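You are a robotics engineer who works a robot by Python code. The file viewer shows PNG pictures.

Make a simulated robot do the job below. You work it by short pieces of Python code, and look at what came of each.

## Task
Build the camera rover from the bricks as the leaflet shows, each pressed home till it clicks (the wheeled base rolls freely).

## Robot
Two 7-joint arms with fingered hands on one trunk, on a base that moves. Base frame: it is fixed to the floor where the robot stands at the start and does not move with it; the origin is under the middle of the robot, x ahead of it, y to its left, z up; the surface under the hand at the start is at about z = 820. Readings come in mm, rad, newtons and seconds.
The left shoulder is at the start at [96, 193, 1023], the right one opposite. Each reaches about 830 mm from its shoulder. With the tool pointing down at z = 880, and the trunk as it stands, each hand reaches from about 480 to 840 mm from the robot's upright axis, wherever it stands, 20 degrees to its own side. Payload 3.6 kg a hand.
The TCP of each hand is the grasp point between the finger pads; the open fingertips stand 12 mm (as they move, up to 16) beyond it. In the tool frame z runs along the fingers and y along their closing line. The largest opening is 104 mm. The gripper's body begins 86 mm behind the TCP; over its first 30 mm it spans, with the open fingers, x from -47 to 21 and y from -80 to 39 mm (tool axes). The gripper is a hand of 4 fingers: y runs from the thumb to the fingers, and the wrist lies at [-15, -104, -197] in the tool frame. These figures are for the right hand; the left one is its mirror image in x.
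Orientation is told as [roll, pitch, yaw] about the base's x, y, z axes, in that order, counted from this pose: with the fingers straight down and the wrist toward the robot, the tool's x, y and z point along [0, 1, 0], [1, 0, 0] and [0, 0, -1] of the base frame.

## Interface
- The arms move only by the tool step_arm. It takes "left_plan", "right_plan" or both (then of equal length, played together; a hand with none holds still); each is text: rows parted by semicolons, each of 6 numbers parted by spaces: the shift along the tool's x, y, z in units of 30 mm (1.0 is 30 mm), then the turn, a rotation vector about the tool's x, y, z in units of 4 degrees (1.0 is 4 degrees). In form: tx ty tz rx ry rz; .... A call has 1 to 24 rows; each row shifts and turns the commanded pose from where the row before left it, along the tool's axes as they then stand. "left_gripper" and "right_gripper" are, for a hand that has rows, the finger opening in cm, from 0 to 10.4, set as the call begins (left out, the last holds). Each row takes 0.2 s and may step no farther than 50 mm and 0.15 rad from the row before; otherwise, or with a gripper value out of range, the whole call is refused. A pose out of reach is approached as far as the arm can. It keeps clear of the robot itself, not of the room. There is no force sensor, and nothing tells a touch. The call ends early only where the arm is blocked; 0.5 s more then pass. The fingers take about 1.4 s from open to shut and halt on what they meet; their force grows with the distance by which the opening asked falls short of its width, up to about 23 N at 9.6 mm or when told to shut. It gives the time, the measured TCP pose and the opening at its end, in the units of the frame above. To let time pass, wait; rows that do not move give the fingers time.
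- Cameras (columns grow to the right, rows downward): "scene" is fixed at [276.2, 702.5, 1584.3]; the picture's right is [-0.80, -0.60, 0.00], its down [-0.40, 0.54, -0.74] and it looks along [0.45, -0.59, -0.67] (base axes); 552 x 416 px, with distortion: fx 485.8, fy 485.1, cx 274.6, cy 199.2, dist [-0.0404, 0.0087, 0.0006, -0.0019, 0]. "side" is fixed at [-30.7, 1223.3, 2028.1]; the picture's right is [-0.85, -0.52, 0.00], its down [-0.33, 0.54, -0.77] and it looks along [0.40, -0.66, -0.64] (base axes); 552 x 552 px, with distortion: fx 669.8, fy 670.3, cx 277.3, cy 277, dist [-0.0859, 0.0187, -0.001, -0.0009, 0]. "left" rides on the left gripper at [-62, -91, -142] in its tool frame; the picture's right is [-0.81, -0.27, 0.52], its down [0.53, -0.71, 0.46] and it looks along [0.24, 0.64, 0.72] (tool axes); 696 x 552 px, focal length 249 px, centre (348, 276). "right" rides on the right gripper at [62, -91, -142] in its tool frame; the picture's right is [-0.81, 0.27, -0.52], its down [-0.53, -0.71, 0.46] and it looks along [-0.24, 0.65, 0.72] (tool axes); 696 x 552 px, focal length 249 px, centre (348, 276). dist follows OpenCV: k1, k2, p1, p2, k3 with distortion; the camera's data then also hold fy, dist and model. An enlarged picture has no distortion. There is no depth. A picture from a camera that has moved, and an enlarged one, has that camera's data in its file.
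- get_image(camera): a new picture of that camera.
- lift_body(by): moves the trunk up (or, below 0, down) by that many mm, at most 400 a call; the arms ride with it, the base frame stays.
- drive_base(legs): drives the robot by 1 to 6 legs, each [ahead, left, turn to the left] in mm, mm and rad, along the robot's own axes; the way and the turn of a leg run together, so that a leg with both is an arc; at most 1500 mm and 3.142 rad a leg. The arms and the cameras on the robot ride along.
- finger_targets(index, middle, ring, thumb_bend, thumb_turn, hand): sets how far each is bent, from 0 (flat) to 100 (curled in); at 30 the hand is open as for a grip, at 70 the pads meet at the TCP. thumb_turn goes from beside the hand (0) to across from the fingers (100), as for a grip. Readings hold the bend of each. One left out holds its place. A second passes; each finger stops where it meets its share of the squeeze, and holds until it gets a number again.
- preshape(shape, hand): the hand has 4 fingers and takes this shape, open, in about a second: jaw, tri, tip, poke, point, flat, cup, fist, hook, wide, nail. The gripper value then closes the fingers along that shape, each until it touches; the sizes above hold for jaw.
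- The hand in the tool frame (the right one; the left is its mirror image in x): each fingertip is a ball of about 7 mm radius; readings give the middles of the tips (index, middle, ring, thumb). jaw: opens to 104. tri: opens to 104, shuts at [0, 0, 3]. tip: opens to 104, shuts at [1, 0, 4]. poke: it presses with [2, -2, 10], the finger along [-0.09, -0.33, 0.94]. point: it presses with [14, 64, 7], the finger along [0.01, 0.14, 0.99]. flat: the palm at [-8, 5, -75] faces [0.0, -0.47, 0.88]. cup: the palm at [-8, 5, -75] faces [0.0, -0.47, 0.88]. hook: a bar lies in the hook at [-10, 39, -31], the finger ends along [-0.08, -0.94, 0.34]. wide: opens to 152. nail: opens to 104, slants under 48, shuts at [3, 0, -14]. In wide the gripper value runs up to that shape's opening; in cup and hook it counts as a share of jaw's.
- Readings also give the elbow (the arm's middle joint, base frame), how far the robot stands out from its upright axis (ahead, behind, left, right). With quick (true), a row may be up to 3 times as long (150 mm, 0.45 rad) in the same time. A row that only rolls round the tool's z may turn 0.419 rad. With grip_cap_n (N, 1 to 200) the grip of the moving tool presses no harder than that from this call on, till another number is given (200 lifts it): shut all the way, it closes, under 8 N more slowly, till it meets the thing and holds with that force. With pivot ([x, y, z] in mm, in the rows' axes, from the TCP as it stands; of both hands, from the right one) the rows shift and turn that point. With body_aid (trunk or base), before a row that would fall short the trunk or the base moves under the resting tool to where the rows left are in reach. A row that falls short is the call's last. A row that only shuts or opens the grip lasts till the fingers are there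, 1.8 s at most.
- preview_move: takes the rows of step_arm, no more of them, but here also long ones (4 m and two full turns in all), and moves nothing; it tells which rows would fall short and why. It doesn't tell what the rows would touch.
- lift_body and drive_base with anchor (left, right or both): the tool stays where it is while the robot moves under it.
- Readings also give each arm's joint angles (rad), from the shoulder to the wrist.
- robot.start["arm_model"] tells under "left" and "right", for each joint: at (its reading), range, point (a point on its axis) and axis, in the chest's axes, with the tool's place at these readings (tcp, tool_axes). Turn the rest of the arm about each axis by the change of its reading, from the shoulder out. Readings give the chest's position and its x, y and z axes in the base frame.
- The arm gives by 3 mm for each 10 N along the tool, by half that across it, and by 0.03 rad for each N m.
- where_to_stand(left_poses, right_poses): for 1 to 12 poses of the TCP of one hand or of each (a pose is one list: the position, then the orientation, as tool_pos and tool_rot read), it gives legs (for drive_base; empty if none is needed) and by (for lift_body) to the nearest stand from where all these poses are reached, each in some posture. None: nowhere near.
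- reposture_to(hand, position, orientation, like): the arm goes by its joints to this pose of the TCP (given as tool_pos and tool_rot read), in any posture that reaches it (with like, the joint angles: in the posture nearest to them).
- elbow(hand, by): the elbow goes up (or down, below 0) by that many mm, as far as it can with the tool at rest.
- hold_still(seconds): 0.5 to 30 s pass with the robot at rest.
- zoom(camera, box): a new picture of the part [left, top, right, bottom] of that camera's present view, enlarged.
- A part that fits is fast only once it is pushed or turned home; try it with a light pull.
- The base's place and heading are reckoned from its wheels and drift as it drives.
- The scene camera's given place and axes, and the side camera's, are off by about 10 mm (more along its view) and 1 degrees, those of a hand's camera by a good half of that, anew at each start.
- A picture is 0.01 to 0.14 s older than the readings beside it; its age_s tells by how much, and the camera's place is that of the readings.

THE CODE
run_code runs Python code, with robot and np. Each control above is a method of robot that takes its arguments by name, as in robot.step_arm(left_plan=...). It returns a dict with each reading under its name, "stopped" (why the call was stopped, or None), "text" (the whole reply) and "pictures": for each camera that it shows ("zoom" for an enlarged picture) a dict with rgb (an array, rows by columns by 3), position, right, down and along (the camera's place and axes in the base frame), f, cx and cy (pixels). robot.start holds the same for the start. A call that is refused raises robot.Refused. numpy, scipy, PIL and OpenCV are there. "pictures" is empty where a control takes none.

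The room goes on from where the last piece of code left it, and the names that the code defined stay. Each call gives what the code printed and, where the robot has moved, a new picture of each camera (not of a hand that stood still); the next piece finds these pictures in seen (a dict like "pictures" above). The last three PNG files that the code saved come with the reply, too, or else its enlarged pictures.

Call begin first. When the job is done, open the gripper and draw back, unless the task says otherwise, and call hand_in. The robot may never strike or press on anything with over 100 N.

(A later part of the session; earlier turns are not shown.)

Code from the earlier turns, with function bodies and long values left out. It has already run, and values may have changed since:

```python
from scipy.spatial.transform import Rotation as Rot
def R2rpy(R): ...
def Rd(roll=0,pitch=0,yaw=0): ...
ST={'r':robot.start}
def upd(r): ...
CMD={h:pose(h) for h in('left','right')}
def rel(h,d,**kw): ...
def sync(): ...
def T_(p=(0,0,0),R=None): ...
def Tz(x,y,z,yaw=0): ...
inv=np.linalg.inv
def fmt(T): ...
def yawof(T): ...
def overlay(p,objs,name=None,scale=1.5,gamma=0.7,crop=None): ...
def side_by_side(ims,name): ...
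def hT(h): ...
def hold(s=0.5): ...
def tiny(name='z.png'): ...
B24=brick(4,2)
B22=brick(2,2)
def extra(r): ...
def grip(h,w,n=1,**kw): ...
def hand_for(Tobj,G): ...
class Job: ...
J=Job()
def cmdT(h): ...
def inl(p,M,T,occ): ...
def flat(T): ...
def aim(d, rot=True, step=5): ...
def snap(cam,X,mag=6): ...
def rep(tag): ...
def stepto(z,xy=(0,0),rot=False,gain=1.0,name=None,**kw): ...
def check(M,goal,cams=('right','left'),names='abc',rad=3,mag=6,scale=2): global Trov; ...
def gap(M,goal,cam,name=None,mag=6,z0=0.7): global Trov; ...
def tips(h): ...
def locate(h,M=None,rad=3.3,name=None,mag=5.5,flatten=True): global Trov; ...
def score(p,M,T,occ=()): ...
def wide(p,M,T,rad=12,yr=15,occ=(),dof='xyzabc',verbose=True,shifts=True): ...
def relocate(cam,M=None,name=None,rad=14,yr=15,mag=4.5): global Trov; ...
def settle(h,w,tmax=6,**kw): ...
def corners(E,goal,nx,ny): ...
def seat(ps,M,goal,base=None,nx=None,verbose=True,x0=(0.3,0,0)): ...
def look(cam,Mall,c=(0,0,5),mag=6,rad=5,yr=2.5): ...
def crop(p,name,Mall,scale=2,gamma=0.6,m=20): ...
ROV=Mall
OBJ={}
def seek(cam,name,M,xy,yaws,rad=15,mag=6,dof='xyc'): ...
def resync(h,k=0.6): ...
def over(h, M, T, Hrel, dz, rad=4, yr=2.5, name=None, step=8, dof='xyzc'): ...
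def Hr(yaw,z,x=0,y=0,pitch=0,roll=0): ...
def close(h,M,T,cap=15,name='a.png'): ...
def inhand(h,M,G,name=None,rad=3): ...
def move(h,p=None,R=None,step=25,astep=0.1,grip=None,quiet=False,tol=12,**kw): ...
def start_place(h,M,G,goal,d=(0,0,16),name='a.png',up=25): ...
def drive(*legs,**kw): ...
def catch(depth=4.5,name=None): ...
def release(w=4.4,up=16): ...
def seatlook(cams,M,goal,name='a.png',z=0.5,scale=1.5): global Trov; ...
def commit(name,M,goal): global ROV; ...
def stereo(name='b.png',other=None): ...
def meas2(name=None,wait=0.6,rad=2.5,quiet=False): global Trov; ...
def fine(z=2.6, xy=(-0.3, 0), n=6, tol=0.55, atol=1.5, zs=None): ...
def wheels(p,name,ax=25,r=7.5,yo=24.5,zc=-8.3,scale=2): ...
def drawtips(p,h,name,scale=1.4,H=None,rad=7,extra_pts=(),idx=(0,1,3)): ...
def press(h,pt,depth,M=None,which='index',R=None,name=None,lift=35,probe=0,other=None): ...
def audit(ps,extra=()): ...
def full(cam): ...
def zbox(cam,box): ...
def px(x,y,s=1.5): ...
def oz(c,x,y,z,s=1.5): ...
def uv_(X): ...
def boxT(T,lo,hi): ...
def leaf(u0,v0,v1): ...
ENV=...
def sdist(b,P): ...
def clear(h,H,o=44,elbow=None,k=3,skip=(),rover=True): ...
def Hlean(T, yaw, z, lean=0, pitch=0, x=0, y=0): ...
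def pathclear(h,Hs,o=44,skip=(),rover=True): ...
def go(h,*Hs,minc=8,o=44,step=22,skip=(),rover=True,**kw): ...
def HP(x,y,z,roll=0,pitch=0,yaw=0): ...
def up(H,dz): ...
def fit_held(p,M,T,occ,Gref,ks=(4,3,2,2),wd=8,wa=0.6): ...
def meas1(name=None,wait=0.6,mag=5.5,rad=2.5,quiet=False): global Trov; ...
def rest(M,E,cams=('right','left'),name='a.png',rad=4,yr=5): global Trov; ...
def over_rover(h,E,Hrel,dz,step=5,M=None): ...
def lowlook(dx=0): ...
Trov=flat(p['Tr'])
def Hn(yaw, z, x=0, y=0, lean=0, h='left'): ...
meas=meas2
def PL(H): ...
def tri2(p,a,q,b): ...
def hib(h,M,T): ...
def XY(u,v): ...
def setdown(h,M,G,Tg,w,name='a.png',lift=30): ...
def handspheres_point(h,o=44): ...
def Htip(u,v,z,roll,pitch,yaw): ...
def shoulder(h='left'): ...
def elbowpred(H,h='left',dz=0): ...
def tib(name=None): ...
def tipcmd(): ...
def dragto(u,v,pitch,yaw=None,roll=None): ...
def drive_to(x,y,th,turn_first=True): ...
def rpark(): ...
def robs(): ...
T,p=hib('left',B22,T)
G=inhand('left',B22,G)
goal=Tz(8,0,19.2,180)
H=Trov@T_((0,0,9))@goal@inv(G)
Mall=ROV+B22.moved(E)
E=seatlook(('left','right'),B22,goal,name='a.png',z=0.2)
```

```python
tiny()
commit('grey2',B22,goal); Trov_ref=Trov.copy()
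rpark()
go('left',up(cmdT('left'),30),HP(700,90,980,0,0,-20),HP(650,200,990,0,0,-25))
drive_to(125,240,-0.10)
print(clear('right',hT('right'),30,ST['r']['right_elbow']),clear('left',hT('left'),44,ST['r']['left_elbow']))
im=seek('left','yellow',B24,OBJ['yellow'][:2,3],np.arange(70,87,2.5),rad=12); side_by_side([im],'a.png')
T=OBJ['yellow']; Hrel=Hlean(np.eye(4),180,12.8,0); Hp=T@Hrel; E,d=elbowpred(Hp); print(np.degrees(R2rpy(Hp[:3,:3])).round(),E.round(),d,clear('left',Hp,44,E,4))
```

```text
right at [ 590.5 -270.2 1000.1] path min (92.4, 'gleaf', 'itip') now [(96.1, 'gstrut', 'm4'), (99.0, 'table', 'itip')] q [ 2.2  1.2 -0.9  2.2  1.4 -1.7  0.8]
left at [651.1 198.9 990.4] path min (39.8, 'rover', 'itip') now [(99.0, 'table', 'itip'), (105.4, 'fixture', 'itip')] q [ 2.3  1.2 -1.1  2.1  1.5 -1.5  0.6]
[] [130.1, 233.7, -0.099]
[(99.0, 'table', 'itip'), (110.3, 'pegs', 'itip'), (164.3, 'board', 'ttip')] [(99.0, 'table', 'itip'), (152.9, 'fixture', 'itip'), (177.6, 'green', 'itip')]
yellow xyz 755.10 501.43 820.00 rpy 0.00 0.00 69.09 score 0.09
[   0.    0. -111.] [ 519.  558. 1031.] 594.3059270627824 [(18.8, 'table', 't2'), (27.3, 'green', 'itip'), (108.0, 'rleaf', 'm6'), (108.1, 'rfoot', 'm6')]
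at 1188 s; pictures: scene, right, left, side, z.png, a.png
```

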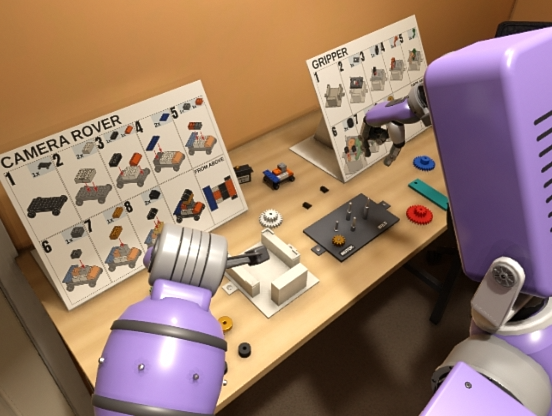

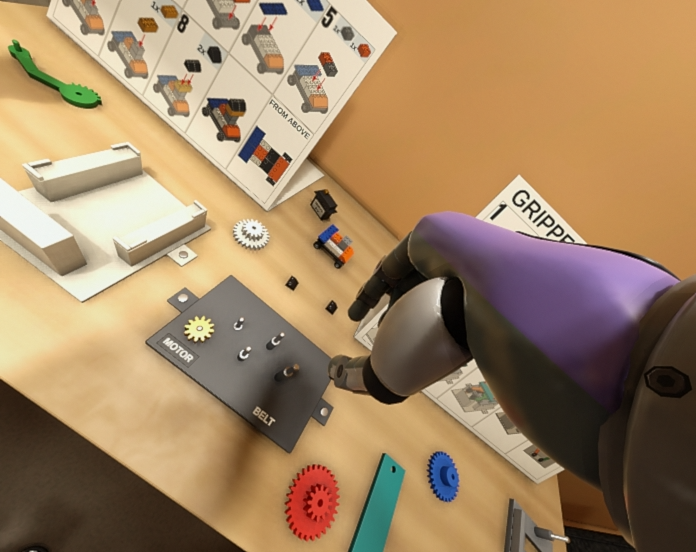

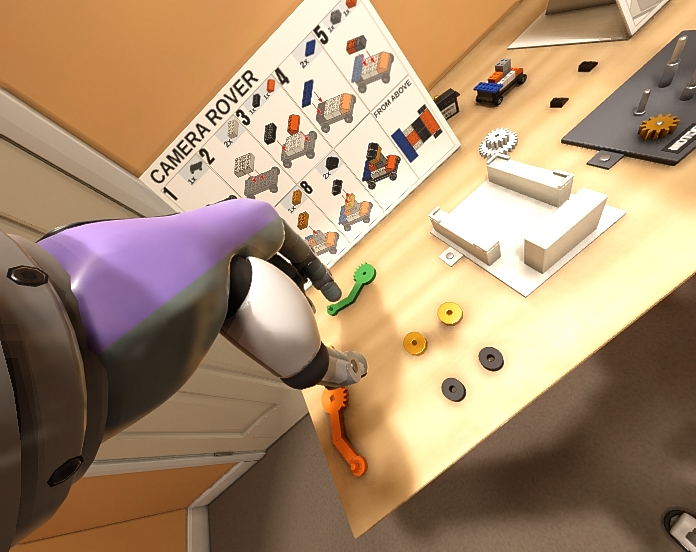

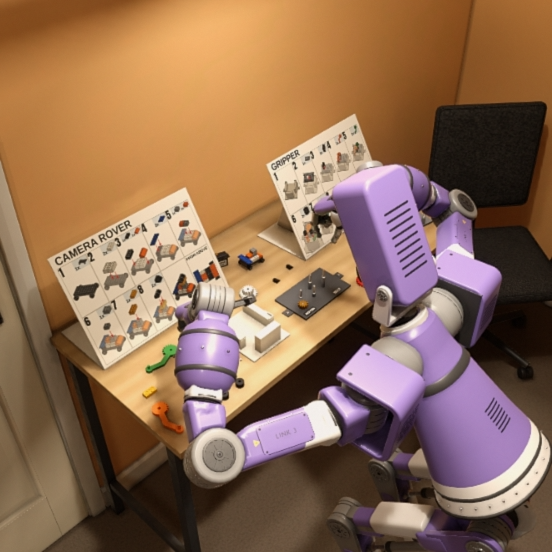

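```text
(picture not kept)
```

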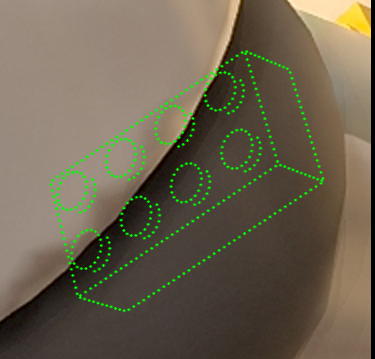

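```python
tiny()
OBJ['yellow']=Tz(744.5,490.6,820,78)
ENV['olever']=(ENV['pegs'][0],np.array([490,620,820.]),np.array([612,690,836.]))
drive_to(175,260,-0.10)
T=OBJ['yellow']; Hp=T@Hrel; E,d=elbowpred(Hp); print(E.round(),d,clear('left',Hp,44,E,4))
go('left',HP(720,470,950,0,0,-70),up(Hp,70),o=44)
hold(0.5); im=seek('left','yellow',B24,T[:2,3],np.arange(70,87,2.5),rad=12); side_by_side([im],'a.png')
```

```text
[] [172.1, 262.4, -0.096]
[ 503.  669. 1031.] 517.4286161549746 [(18.8, 'table', 't2'), (22.9, 'olever', 't2'), (31.1, 'green', 'itip'), (112.4, 'rleaf', 'm2')]
left at [745.5 490.9 900.9] path min (64.1, 'olever', 'ttip') now [(62.8, 'olever', 'ttip'), (65.1, 'green', 'itip')] q [ 2.1  0.9 -1.1  1.2  2.  -1.7 -1.3]
yellow xyz 742.78 484.46 820.00 rpy 0.00 0.00 78.51 score 0.89
at 1194 s; pictures: scene, right, left, side, z.png, a.png
```

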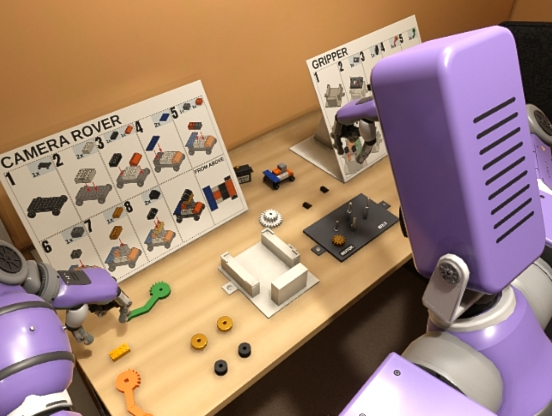

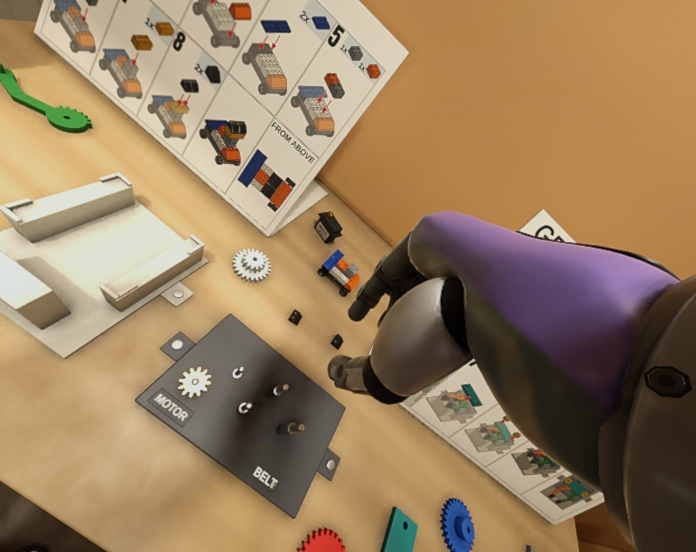

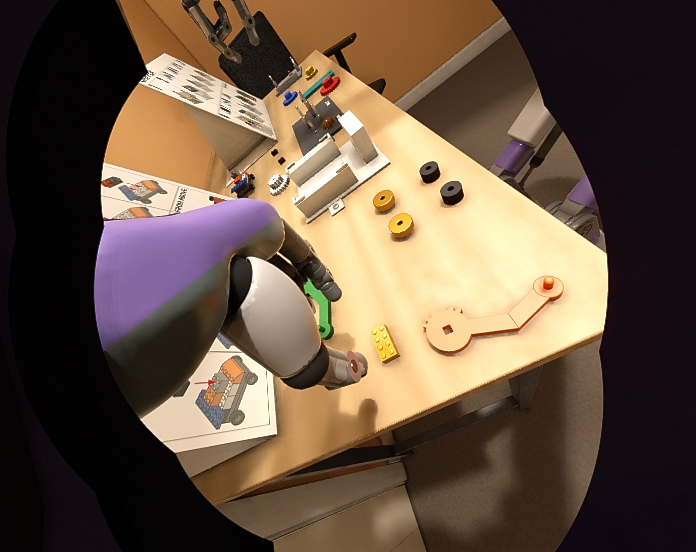

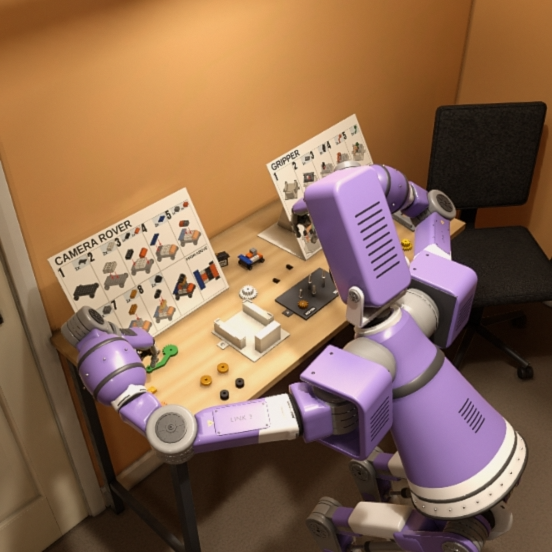

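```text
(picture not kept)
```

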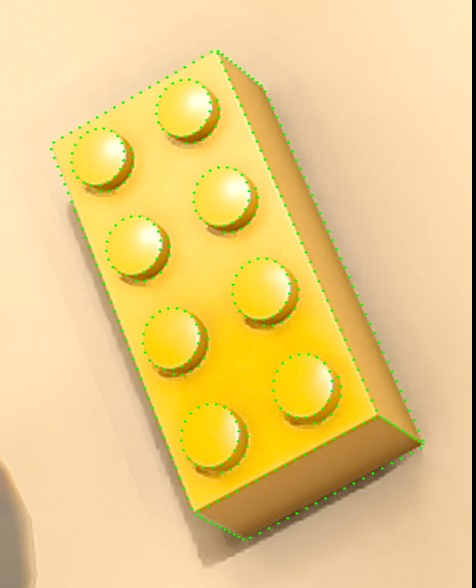

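```python
tiny()
print(ST['r']['left_elbow'])
r=upd(robot.elbow(hand='left',by=70)); hold(0.6); sync(); print(ST['r']['left_elbow'],ST['r']['left_joint angles'])
T=OBJ['yellow']; Hp=T@Hrel
go('left',up(Hp,30),o=44,step=12)
T=over('left',B24,T,Hrel,12,rad=5,yr=2.5)
T=over('left',B24,T,Hrel,4,rad=3,step=4)
T=over('left',B24,T,Hrel,0.4,rad=3,step=4)
T,p=hib('left',B24,T); overlay(p,[(B24,T)],'a.png',1.2,0.6); print(ST['r']['left_elbow'],ST['r']['left_joint angles'])
```

```text
[512.7, 655.2, 1016.0]
[502.7, 665.5, 1085.5] [2.447, 0.96, -1.792, 1.236, 2.346, -1.51, -1.424]
left at [741.4 486.6 863.2] path min (31.7, 'olever', 'ttip') now [(30.7, 'olever', 'ttip'), (40.0, 'green', 'itip')] q [ 2.4  1.  -1.8  1.3  2.3 -1.4 -1.4]
brick xyz 741.72 484.79 818.78 rpy 0.00 0.00 78.44 score 0.80 hand in brick [-0.2  0.8 45.4]
brick xyz 742.98 485.21 818.68 rpy 0.00 0.00 78.32 score 0.80 hand in brick [-0.6 -1.4 25.7]
brick xyz 742.73 483.84 819.20 rpy 0.00 0.00 78.39 score 0.84 hand in brick [ 1.4  0.7 16.1]
hand in brick [-0.54 -0.3  13.69] brick xyz 742.28 486.91 818.58 rpy 0.00 0.00 78.44 sc 0.82 cmd [742.1 484.9 830.7] pose [743.2 483.9 831.1]
[502.9, 668.5, 1055.2] [2.367, 0.983, -1.834, 1.3, 2.34, -1.372, -1.482]
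at 1202 s; pictures: scene, left, side, z.png, a.png
```

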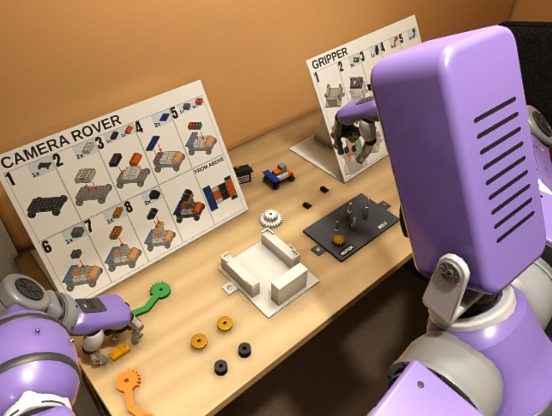

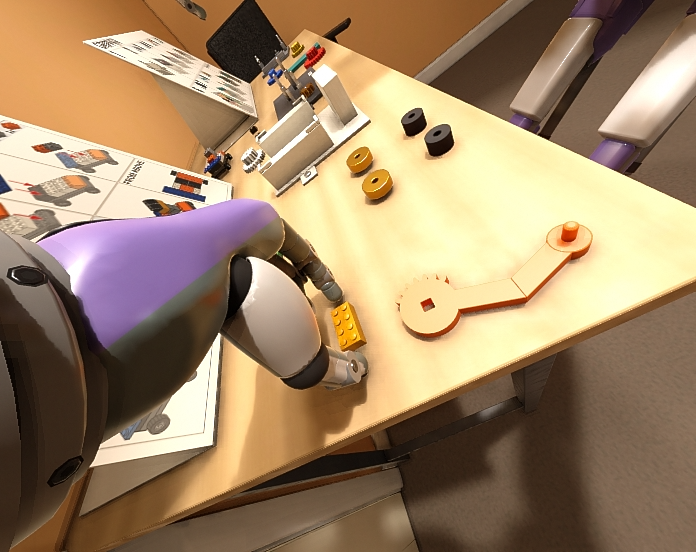

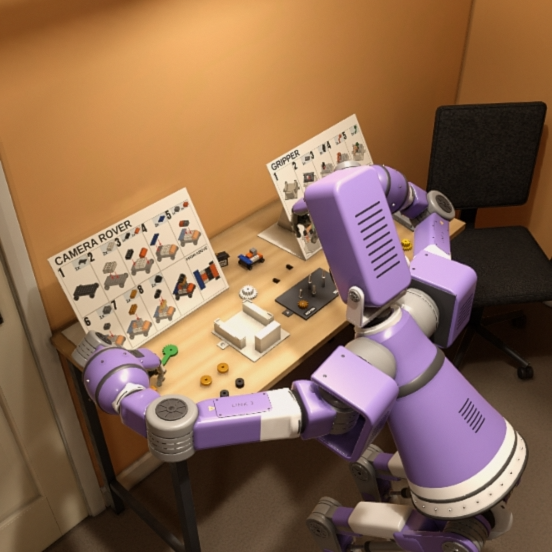

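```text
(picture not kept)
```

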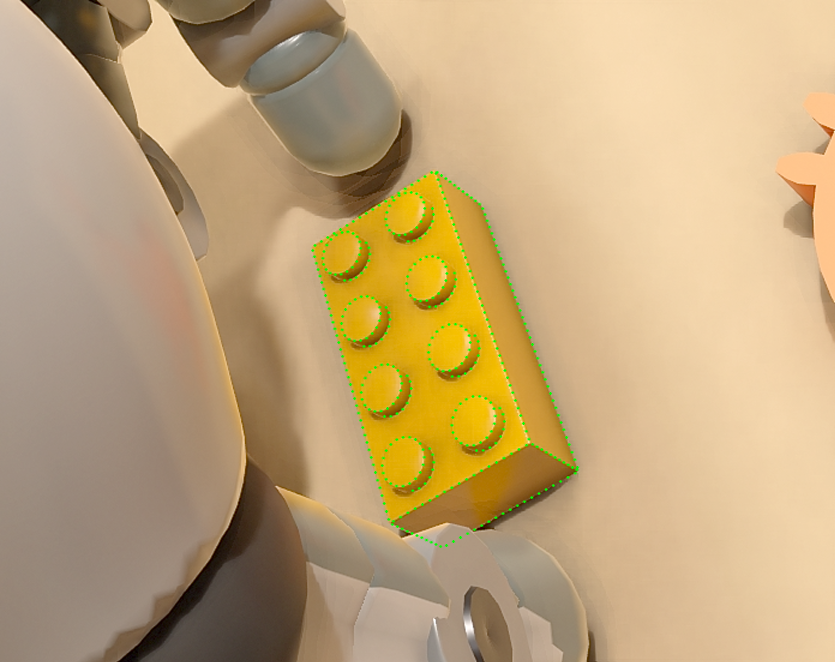

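```python
tiny()
rel('left',[0,0,-1.05],quiet=True); T,p=hib('left',B24,T)
G=close('left',B24,T,cap=10,name='a.png')
rel('left',[0,0,12],step=5,quiet=True); G=inhand('left',B24,G,'b.png')
```

```text
hand in brick [-0.67 -0.4  13.65] brick xyz 741.96 486.97 818.50 rpy 0.00 0.00 78.39 sc 0.83 cmd [742.1 484.9 829.6] pose [743.  483.8 831. ]
opening 26.2 tips [[-0.4, 19.7, 4.2], [0.3, -20.6, 3.0]]
in hand xyz -0.61 0.82 13.47 rpy -179.91 -0.14 -89.63 score 0.76
in hand xyz -0.57 0.74 13.52 rpy 179.95 -0.27 -89.58 score 0.72 open 26.2
at 1207 s; pictures: scene, left, side, z.png, a.png, b.png
```

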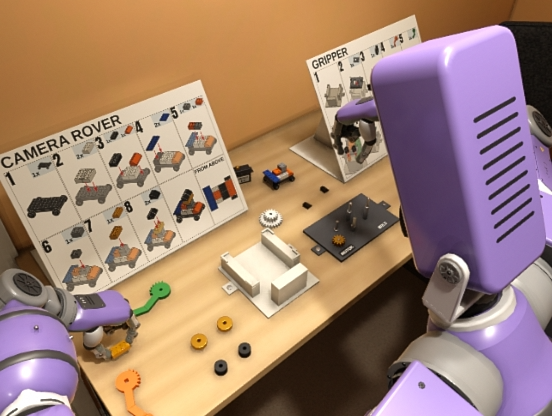

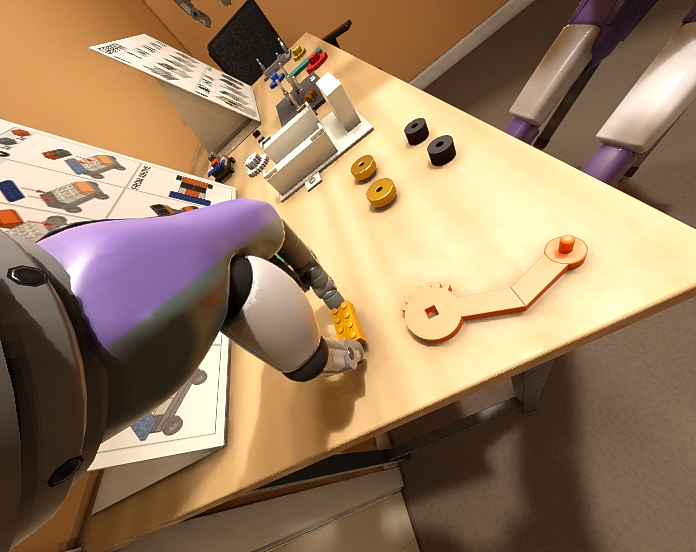

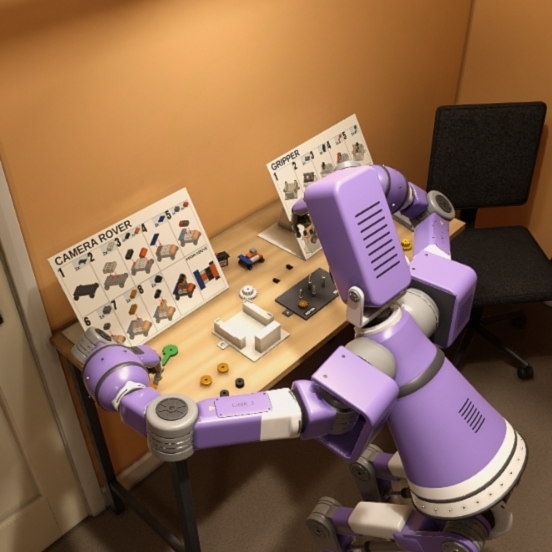

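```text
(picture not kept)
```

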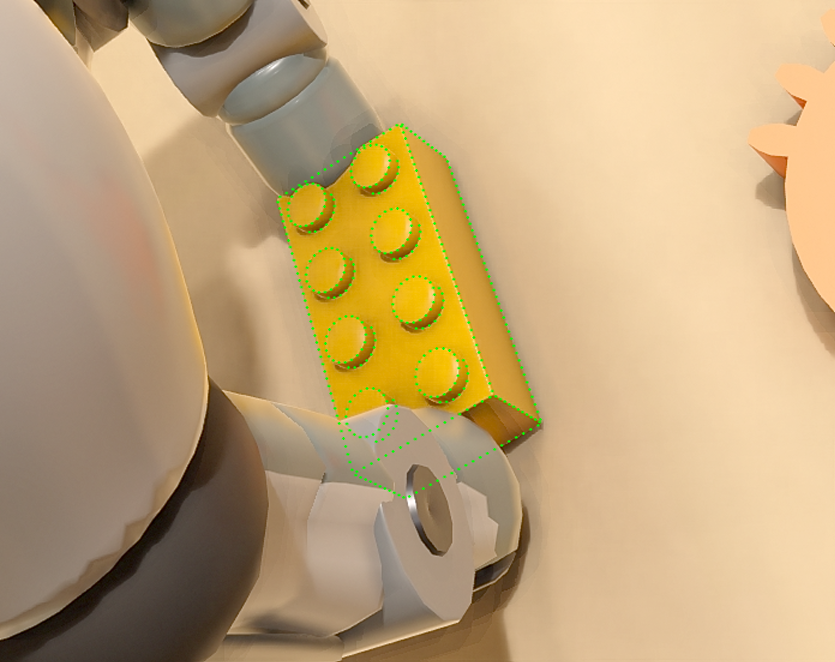

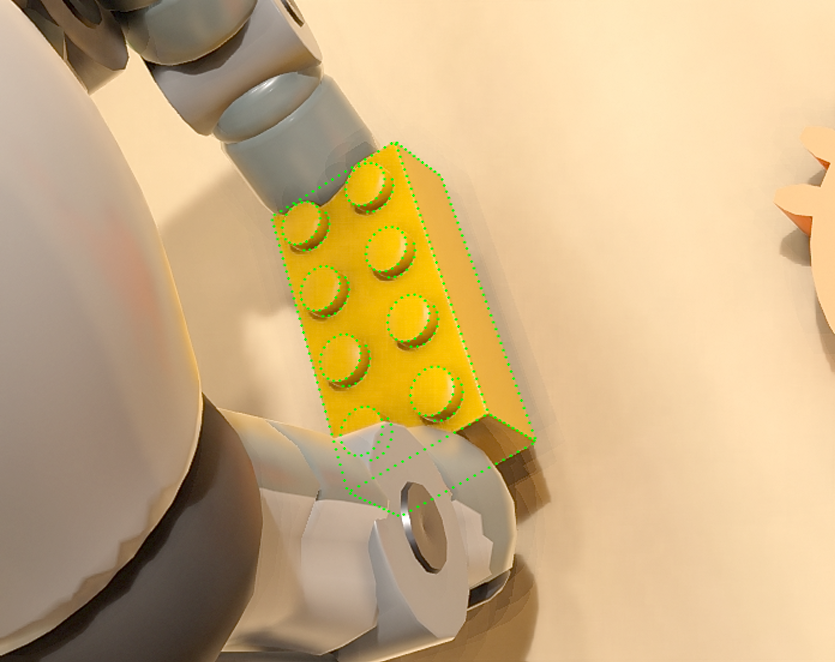

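```python
tiny()
go('left',up(cmdT('left'),20),HP(735,470,895,0,0,-65),HP(700,430,950,0,0,-15),o=32)
drive_to(145,20,-0.10)
robs(); relocate('right',rad=14,yr=5); print('drift',(Trov[:3,3]-Trov_ref[:3,3]).round(1))
G=inhand('left',B24,G)
goal=Tz(8,0,28.8,-90); H=Trov@T_((0,0,9))@goal@inv(G)
go('left',HP(730,70,950,0,0,-14),up(H,35),o=32)
print(ST['r']['left_elbow'])
start_place('left',B24,G,goal,d=(-1.5,1.0,9),name='a.png',up=14)
```

```text
left at [699.5 430.6 949.8] path min (23.0, 'olever', 'ttip') now [(99.0, 'table', 'itip'), (113.6, 'green', 'itip')] q [ 2.6  1.2 -1.7  2.1  1.4 -1.3  0.9]
[] [145.6, 29.4, -0.096]
right at [ 614.  -145.6  954.3] path min (91.0, 'gleaf', 'itip') now [(89.3, 'gleaf', 'itip'), (97.2, 'peg', 'arm1.0')] q [ 1.9  1.1 -0.9  2.5  1.  -1.2  0.9]
wide: xyz 802.73 -46.14 834.38 rpy 0.01 0.28 -104.19 score 0.79
drift [-0.2  0.7 -1.6]
in hand xyz -0.63 0.97 13.66 rpy -179.61 -0.07 -89.75 score 0.73 open 26.1
left at [799.8 -53.9 920.4] path min (45.6, 'rover', 'itip') now [(45.2, 'rover', 'itip'), (66.0, 'servo', 'itip')] q [ 2.5  0.3 -1.7  1.3  1.3 -1.2  1. ]
[564.4, 233.7, 1100.6]
hand goal [801.3 -51.9 885.8] [  0.4   0.1 -13.9]
wide: xyz 803.40 -44.55 836.37 rpy -0.13 -0.04 -104.24 score 0.55
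in hand xyz -1.12 0.80 13.31 rpy -179.32 0.17 -90.99 score 0.74 open 26.0
err [-0.5   2.29 10.56] ang [-0.4 -0.4 -0.2] | cmdz 887.5 inhand [-1.4  0.3 12.6] rover [802.7 -45.3 835.4] -104.3 sc 0.71 0.57 0.66 0.72
at 1225 s; pictures: scene, right, left, side, z.png, a.png
```

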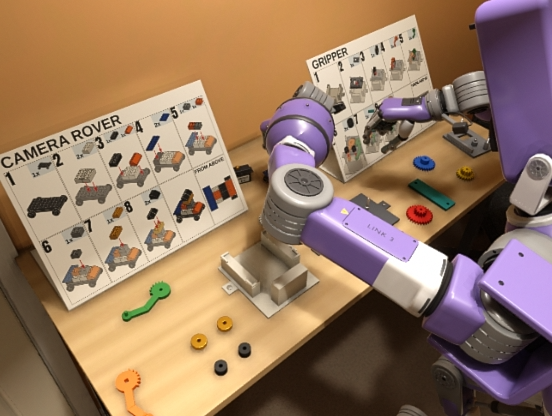

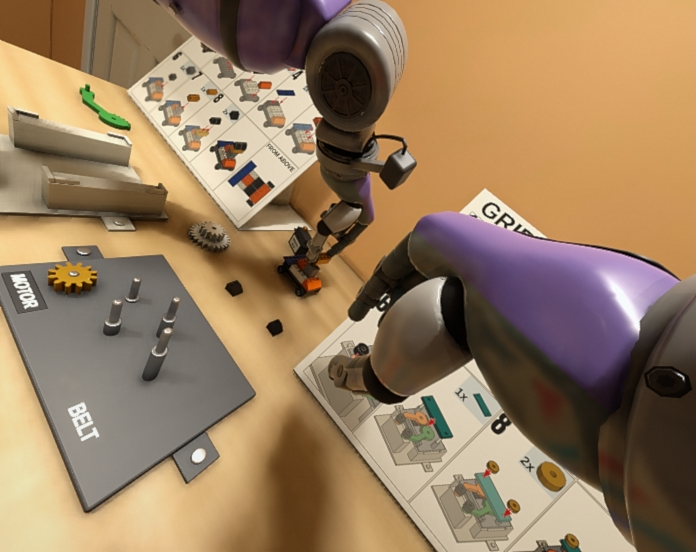

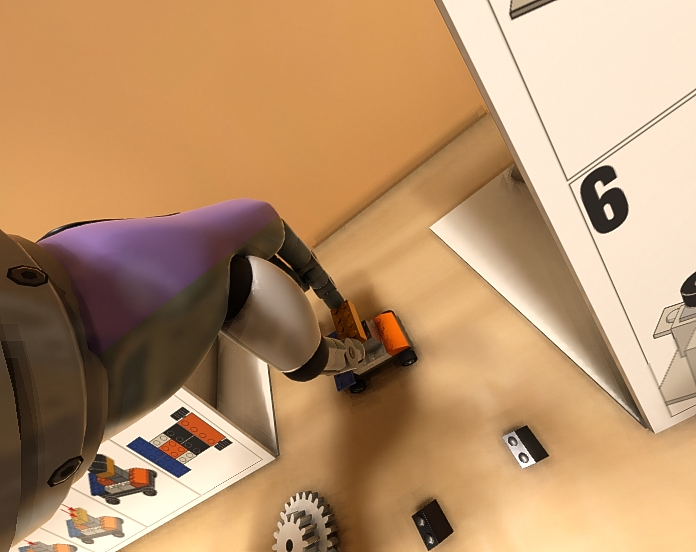

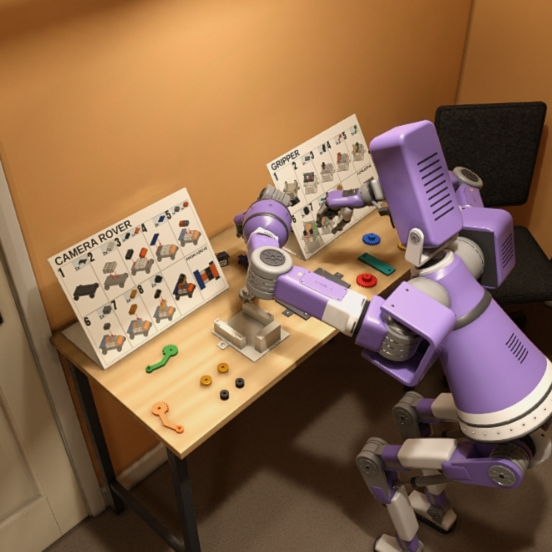

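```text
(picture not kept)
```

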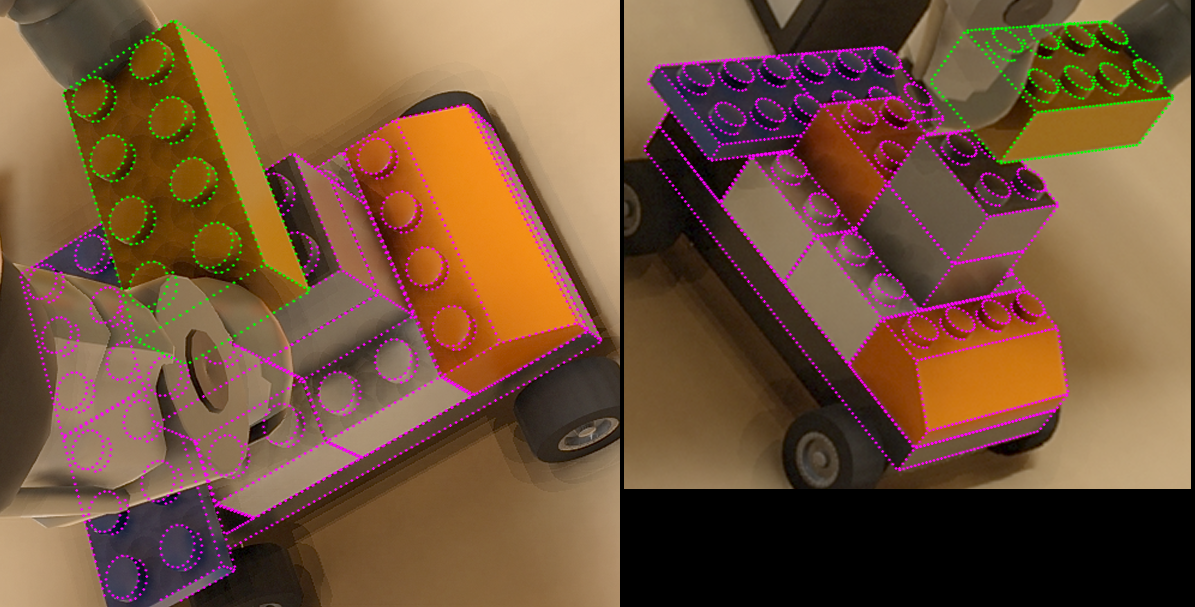

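```python
tiny()
stepto(6.8,(0,0),gain=0.9)
stepto(4.4,(0,0),gain=0.6,rot=np.abs(J.a).max()>1.5)
stepto(2.6,(0,0),gain=0.6)
if np.hypot(*J.e[:2])>0.6: stepto(J.e[2]-0.3,(0,0),gain=1.0)
assert np.hypot(*J.e[:2])<0.75
stepto(0.5,(0,0),gain=0.5)
rel('left',[0,0,-1.3],quiet=True); meas('a.png')
```

```text
err [-0.54  0.21  6.48] ang [-0.5 -0.2 -1.2] | cmdz 883.7 inhand [-1.   0.3 12.6] rover [802.3 -45.4 834.9] -104.3 sc 0.73 0.53 0.68 0.71
err [-0.55  0.26  4.36] ang [-0.6 -0.2 -1.3] | cmdz 881.6 inhand [-1.   0.4 12.7] rover [803.2 -44.1 835.5] -104.3 sc 0.72 0.54 0.66 0.71
err [ 0.2  -0.38  2.35] ang [-0.6 -0.3 -1.3] | cmdz 879.9 inhand [-1.   0.4 12.7] rover [802.1 -43.8 836.2] -104.2 sc 0.74 0.50 0.68 0.69
err [0.26 0.03 1.49] ang [-0.1  0.4 -1.5] | cmdz 878.0 inhand [-0.8  0.4 12.4] rover [802.5 -44.5 834.7] -104.3 sc 0.72 0.49 0.66 0.70
err [0.27 0.03 1.49] ang [-0.   0.5 -1.5] | cmdz 876.7 inhand [-0.8  0.4 12.1] rover [802.5 -44.6 834.8] -104.3 sc 0.74 0.49 0.68 0.70
at 1230 s; pictures: scene, left, side, z.png, a.png
```

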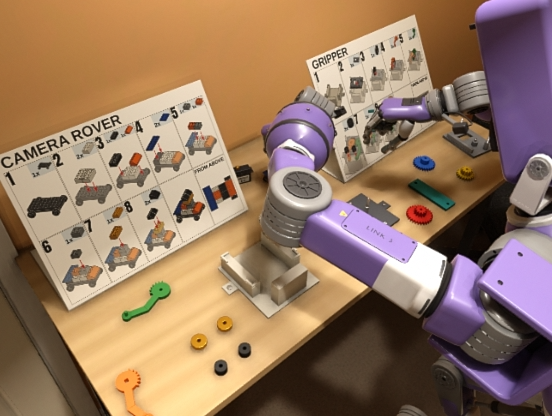

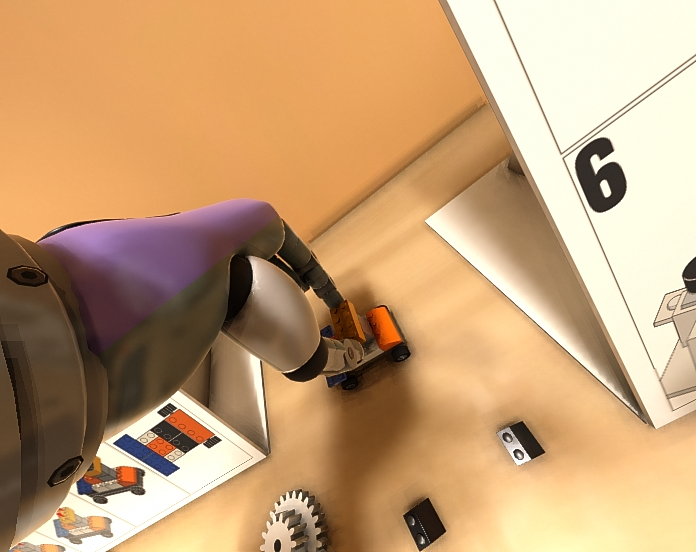

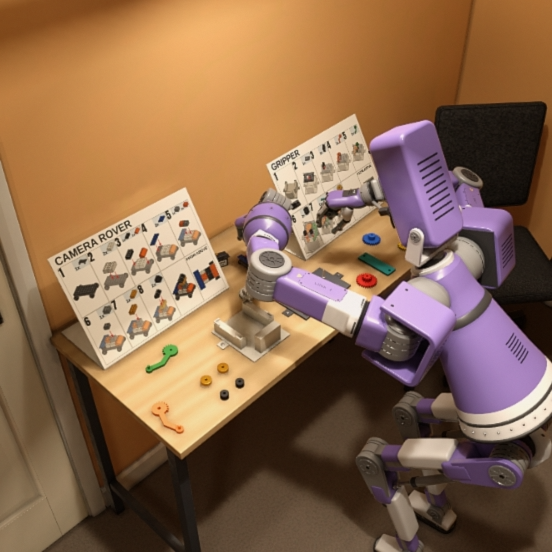

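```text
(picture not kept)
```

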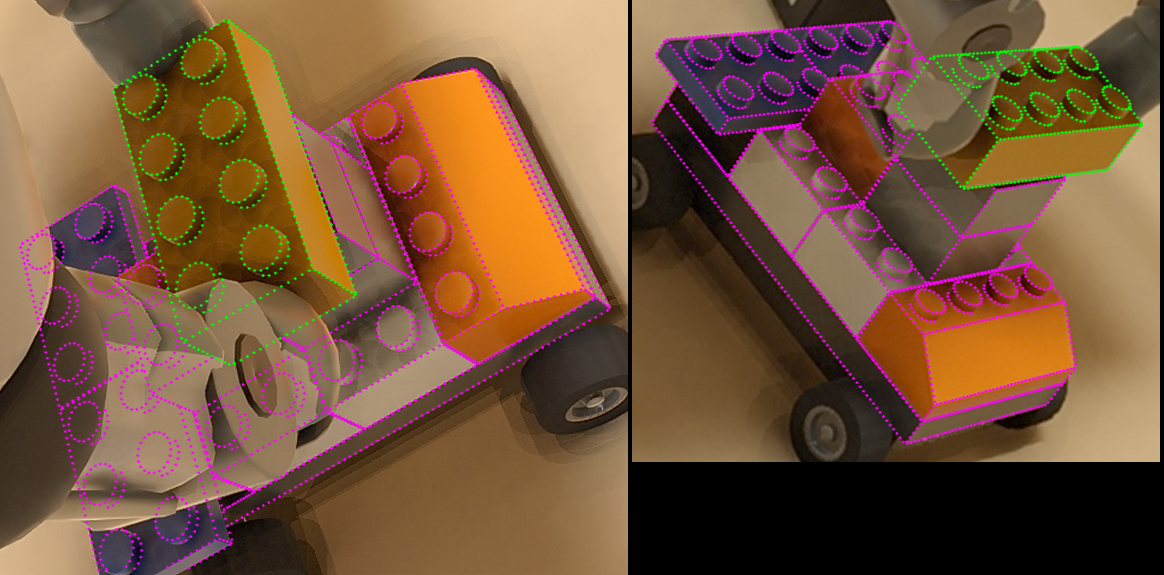

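```python
tiny()
move('left',CMD['left'][0]+flat(Trov)[:3,:3]@[-0.5,0,-0.9],Rot.from_euler('z',1.8,degrees=True).as_matrix()@CMD['left'][1],quiet=True); meas('a.png')
```

```text
err [0.39 0.15 1.54] ang [-0.4  0.6  0.2] | cmdz 875.8 inhand [-0.8  0.2 12. ] rover [803.1 -42.7 836.3] -104.2 sc 0.73 0.50 0.63 0.69
at 1232 s; pictures: scene, side, z.png, a.png
```

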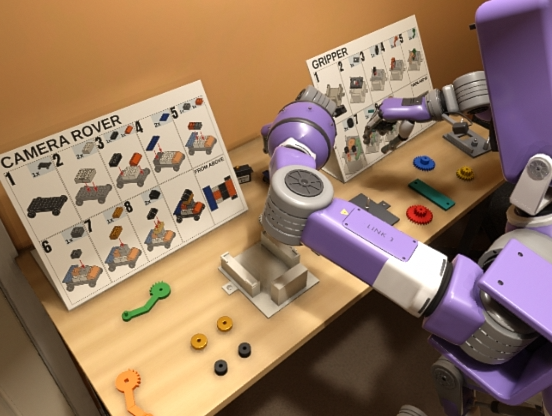

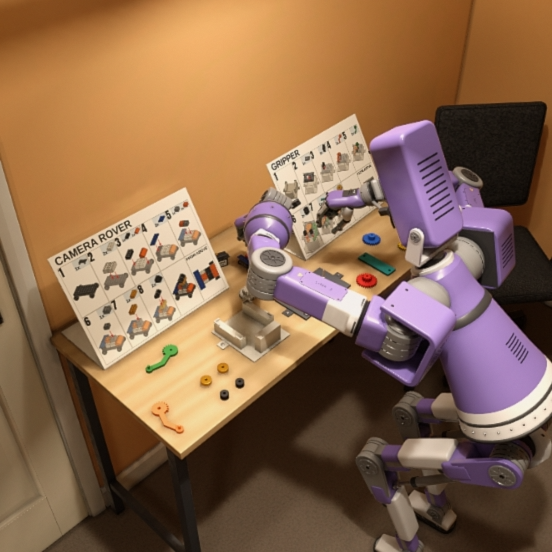

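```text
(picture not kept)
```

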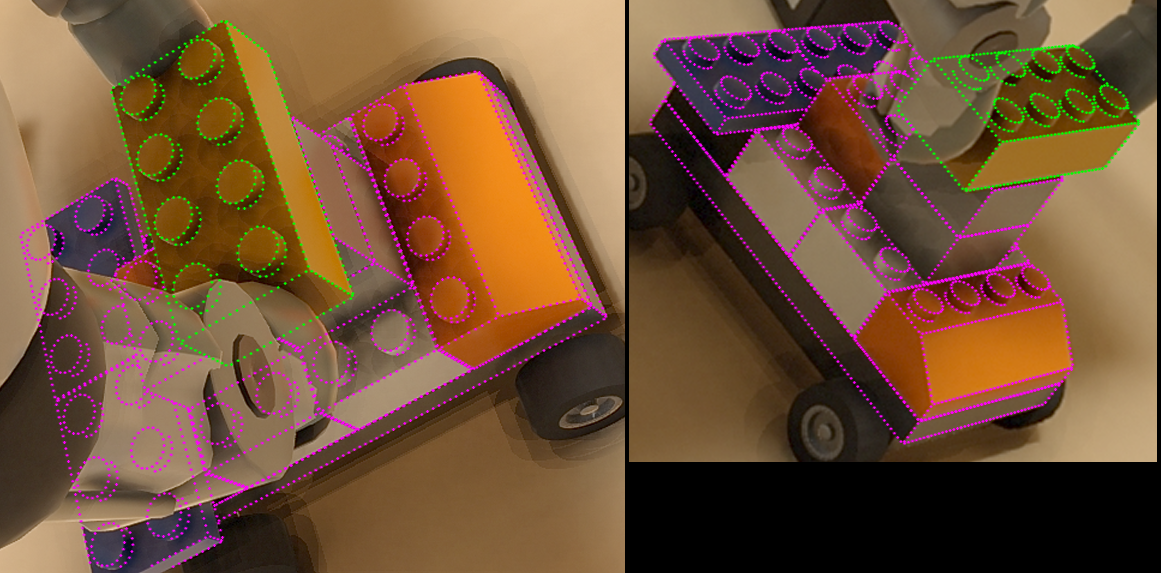

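```python
tiny()
rel('left',[0,0,6.5],step=2,quiet=True); meas()
stepto(J.e[2]-1.1,(-0.05,0),gain=0.8,name='a.png')
```

```text
err [1.04 0.59 5.43] ang [-0.8  0.1  1.2] | cmdz 882.3 inhand [-1.1  0.4 12.6] rover [804.4 -43.6 835.9] -104.2 sc 0.76 0.54 0.61 0.71
err [ 0.33 -0.19  3.36] ang [-0.9  0.   1.2] | cmdz 881.2 inhand [-1.1  0.4 12.6] rover [802.4 -42.6 836.3] -104.2 sc 0.72 0.53 0.64 0.70
at 1234 s; pictures: scene, side, z.png, a.png
```

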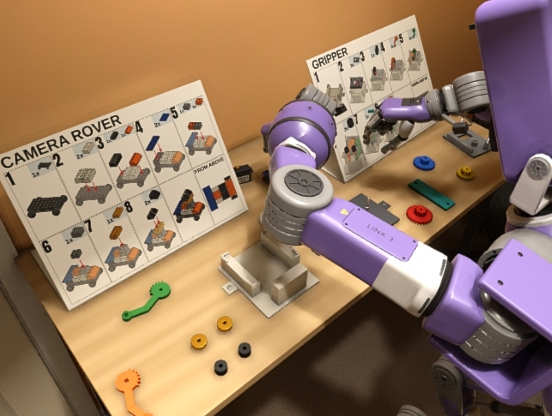

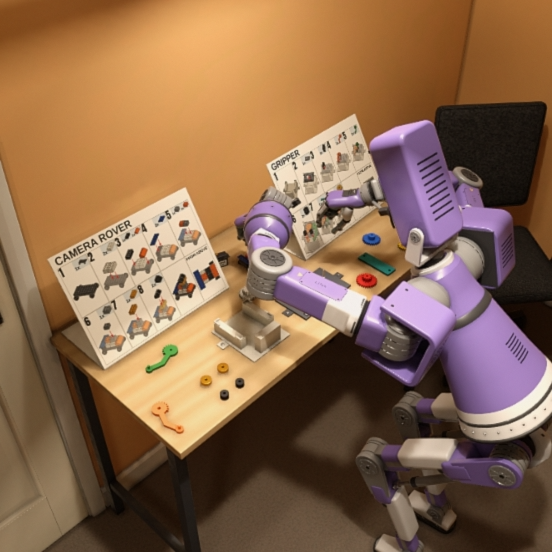

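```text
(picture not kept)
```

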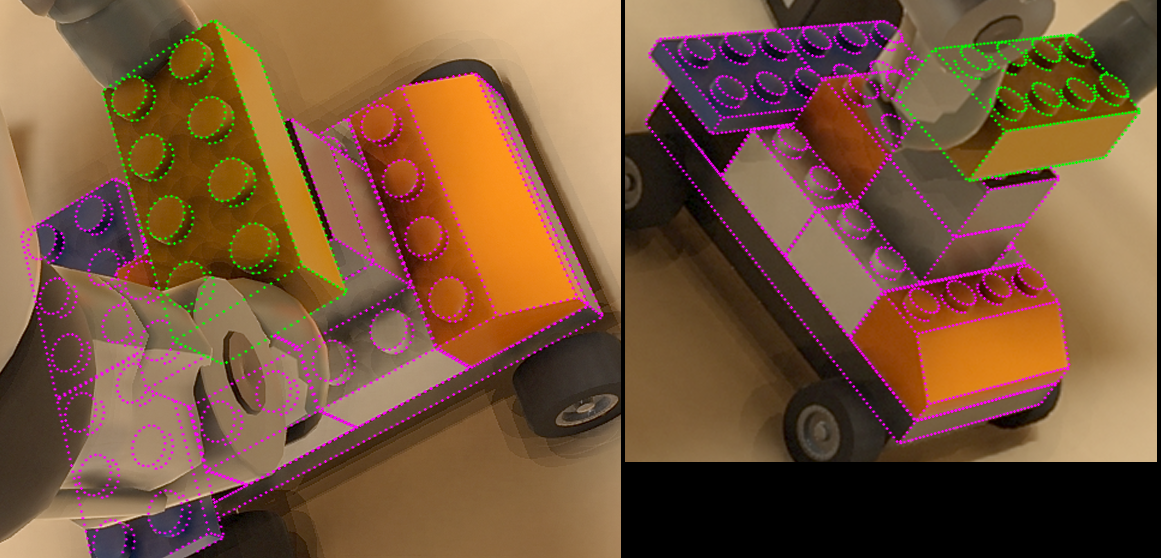

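```python
tiny()
move('left',CMD['left'][0]+flat(Trov)[:3,:3]@[-0.38,0.1,-1.05],Rot.from_euler('z',-0.9,degrees=True).as_matrix()@CMD['left'][1],quiet=True); meas()
if np.hypot(*J.e[:2])<0.35:
    stepto(0.3,(0,0),gain=0.5); rel('left',[0,0,-1.1],quiet=True); meas('a.png')
```

```text
err [-0.24 -1.06  2.42] ang [-0.9  0.   0.2] | cmdz 880.2 inhand [-1.2  0.3 12.5] rover [802.4 -43.8 834.8] -104.2 sc 0.73 0.52 0.66 0.69
at 1236 s; pictures: scene, side, z.png
```

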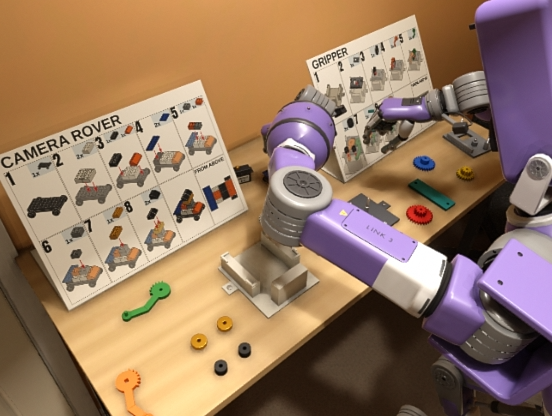

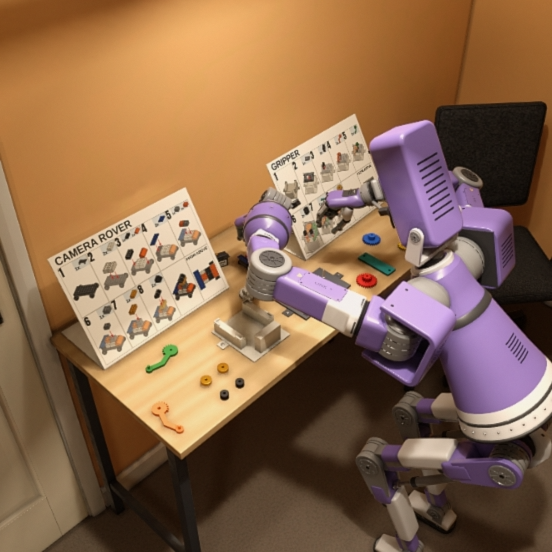

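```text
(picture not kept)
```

```python
tiny()
rel('left',flat(Trov)[:3,:3]@[0.05,0.6,-0.9],quiet=True); meas()
if abs(J.e[0])<0.35 and abs(J.e[1])<0.7:
    stepto(0.2,(J.e[0],0),gain=0.8); rel('left',[0,0,-1.1],quiet=True); meas('a.png')
```

```text
err [-0.39  0.36  2.33] ang [-0.9 -0.   0.2] | cmdz 879.3 inhand [-1.1  0.4 12.6] rover [803.4 -42.8 834.8] -104.3 sc 0.73 0.52 0.64 0.69
at 1237 s; pictures: scene, side, z.png
```

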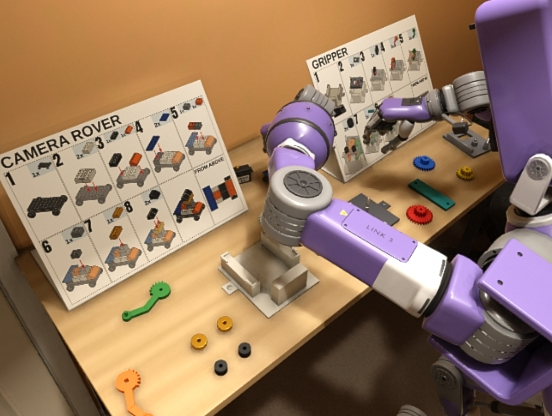

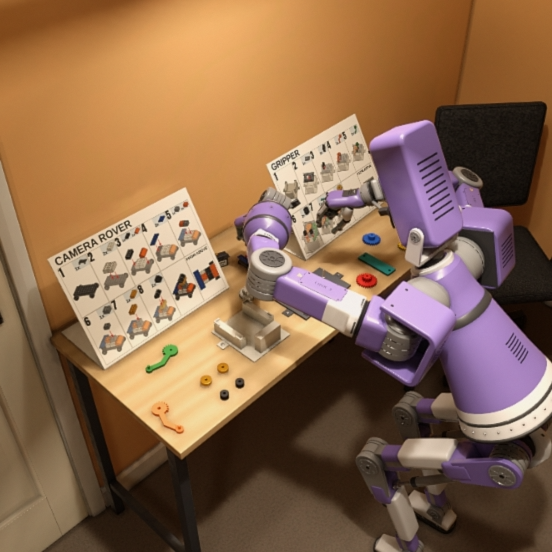

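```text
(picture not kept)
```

```python
tiny()
rel('left',flat(Trov)[:3,:3]@[0.12,-0.05,-1.1],quiet=True); meas()
rel('left',[0,0,-1.2],quiet=True); meas()
rel('left',[0,0,-1.2],quiet=True); meas('a.png')
```

```text
err [-0.09  0.1   1.4 ] ang [-0.9 -0.1  0.1] | cmdz 878.2 inhand [-1.2  0.3 12.5] rover [803.9 -43.4 836.5] -104.1 sc 0.73 0.52 0.67 0.70
err [-0.03  0.04  1.21] ang [-0.6 -0.7  0. ] | cmdz 877.0 inhand [-1.3  0.2 11.8] rover [802.1 -41.8 835.1] -104.0 sc 0.73 0.47 0.64 0.70
err [-0.03  0.05  1.17] ang [-0.5 -0.7  0.1] | cmdz 875.8 inhand [-1.3  0.2 11.5] rover [802.1 -42.  835.1] -104.0 sc 0.73 0.50 0.63 0.67
at 1240 s; pictures: scene, side, z.png, a.png
```

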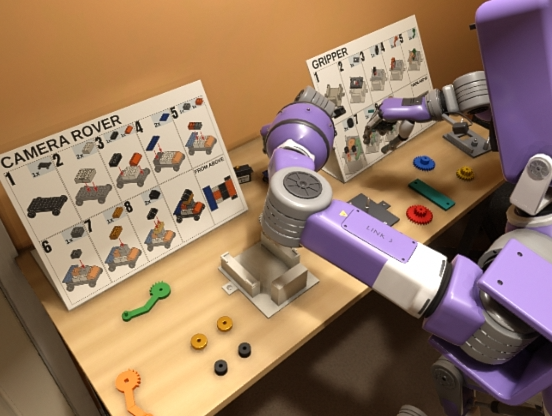

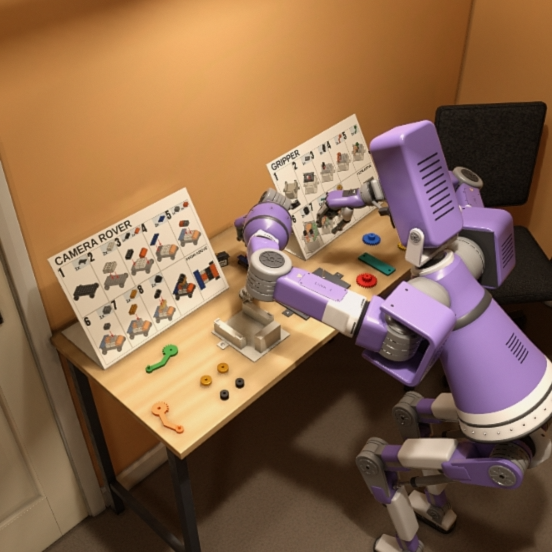

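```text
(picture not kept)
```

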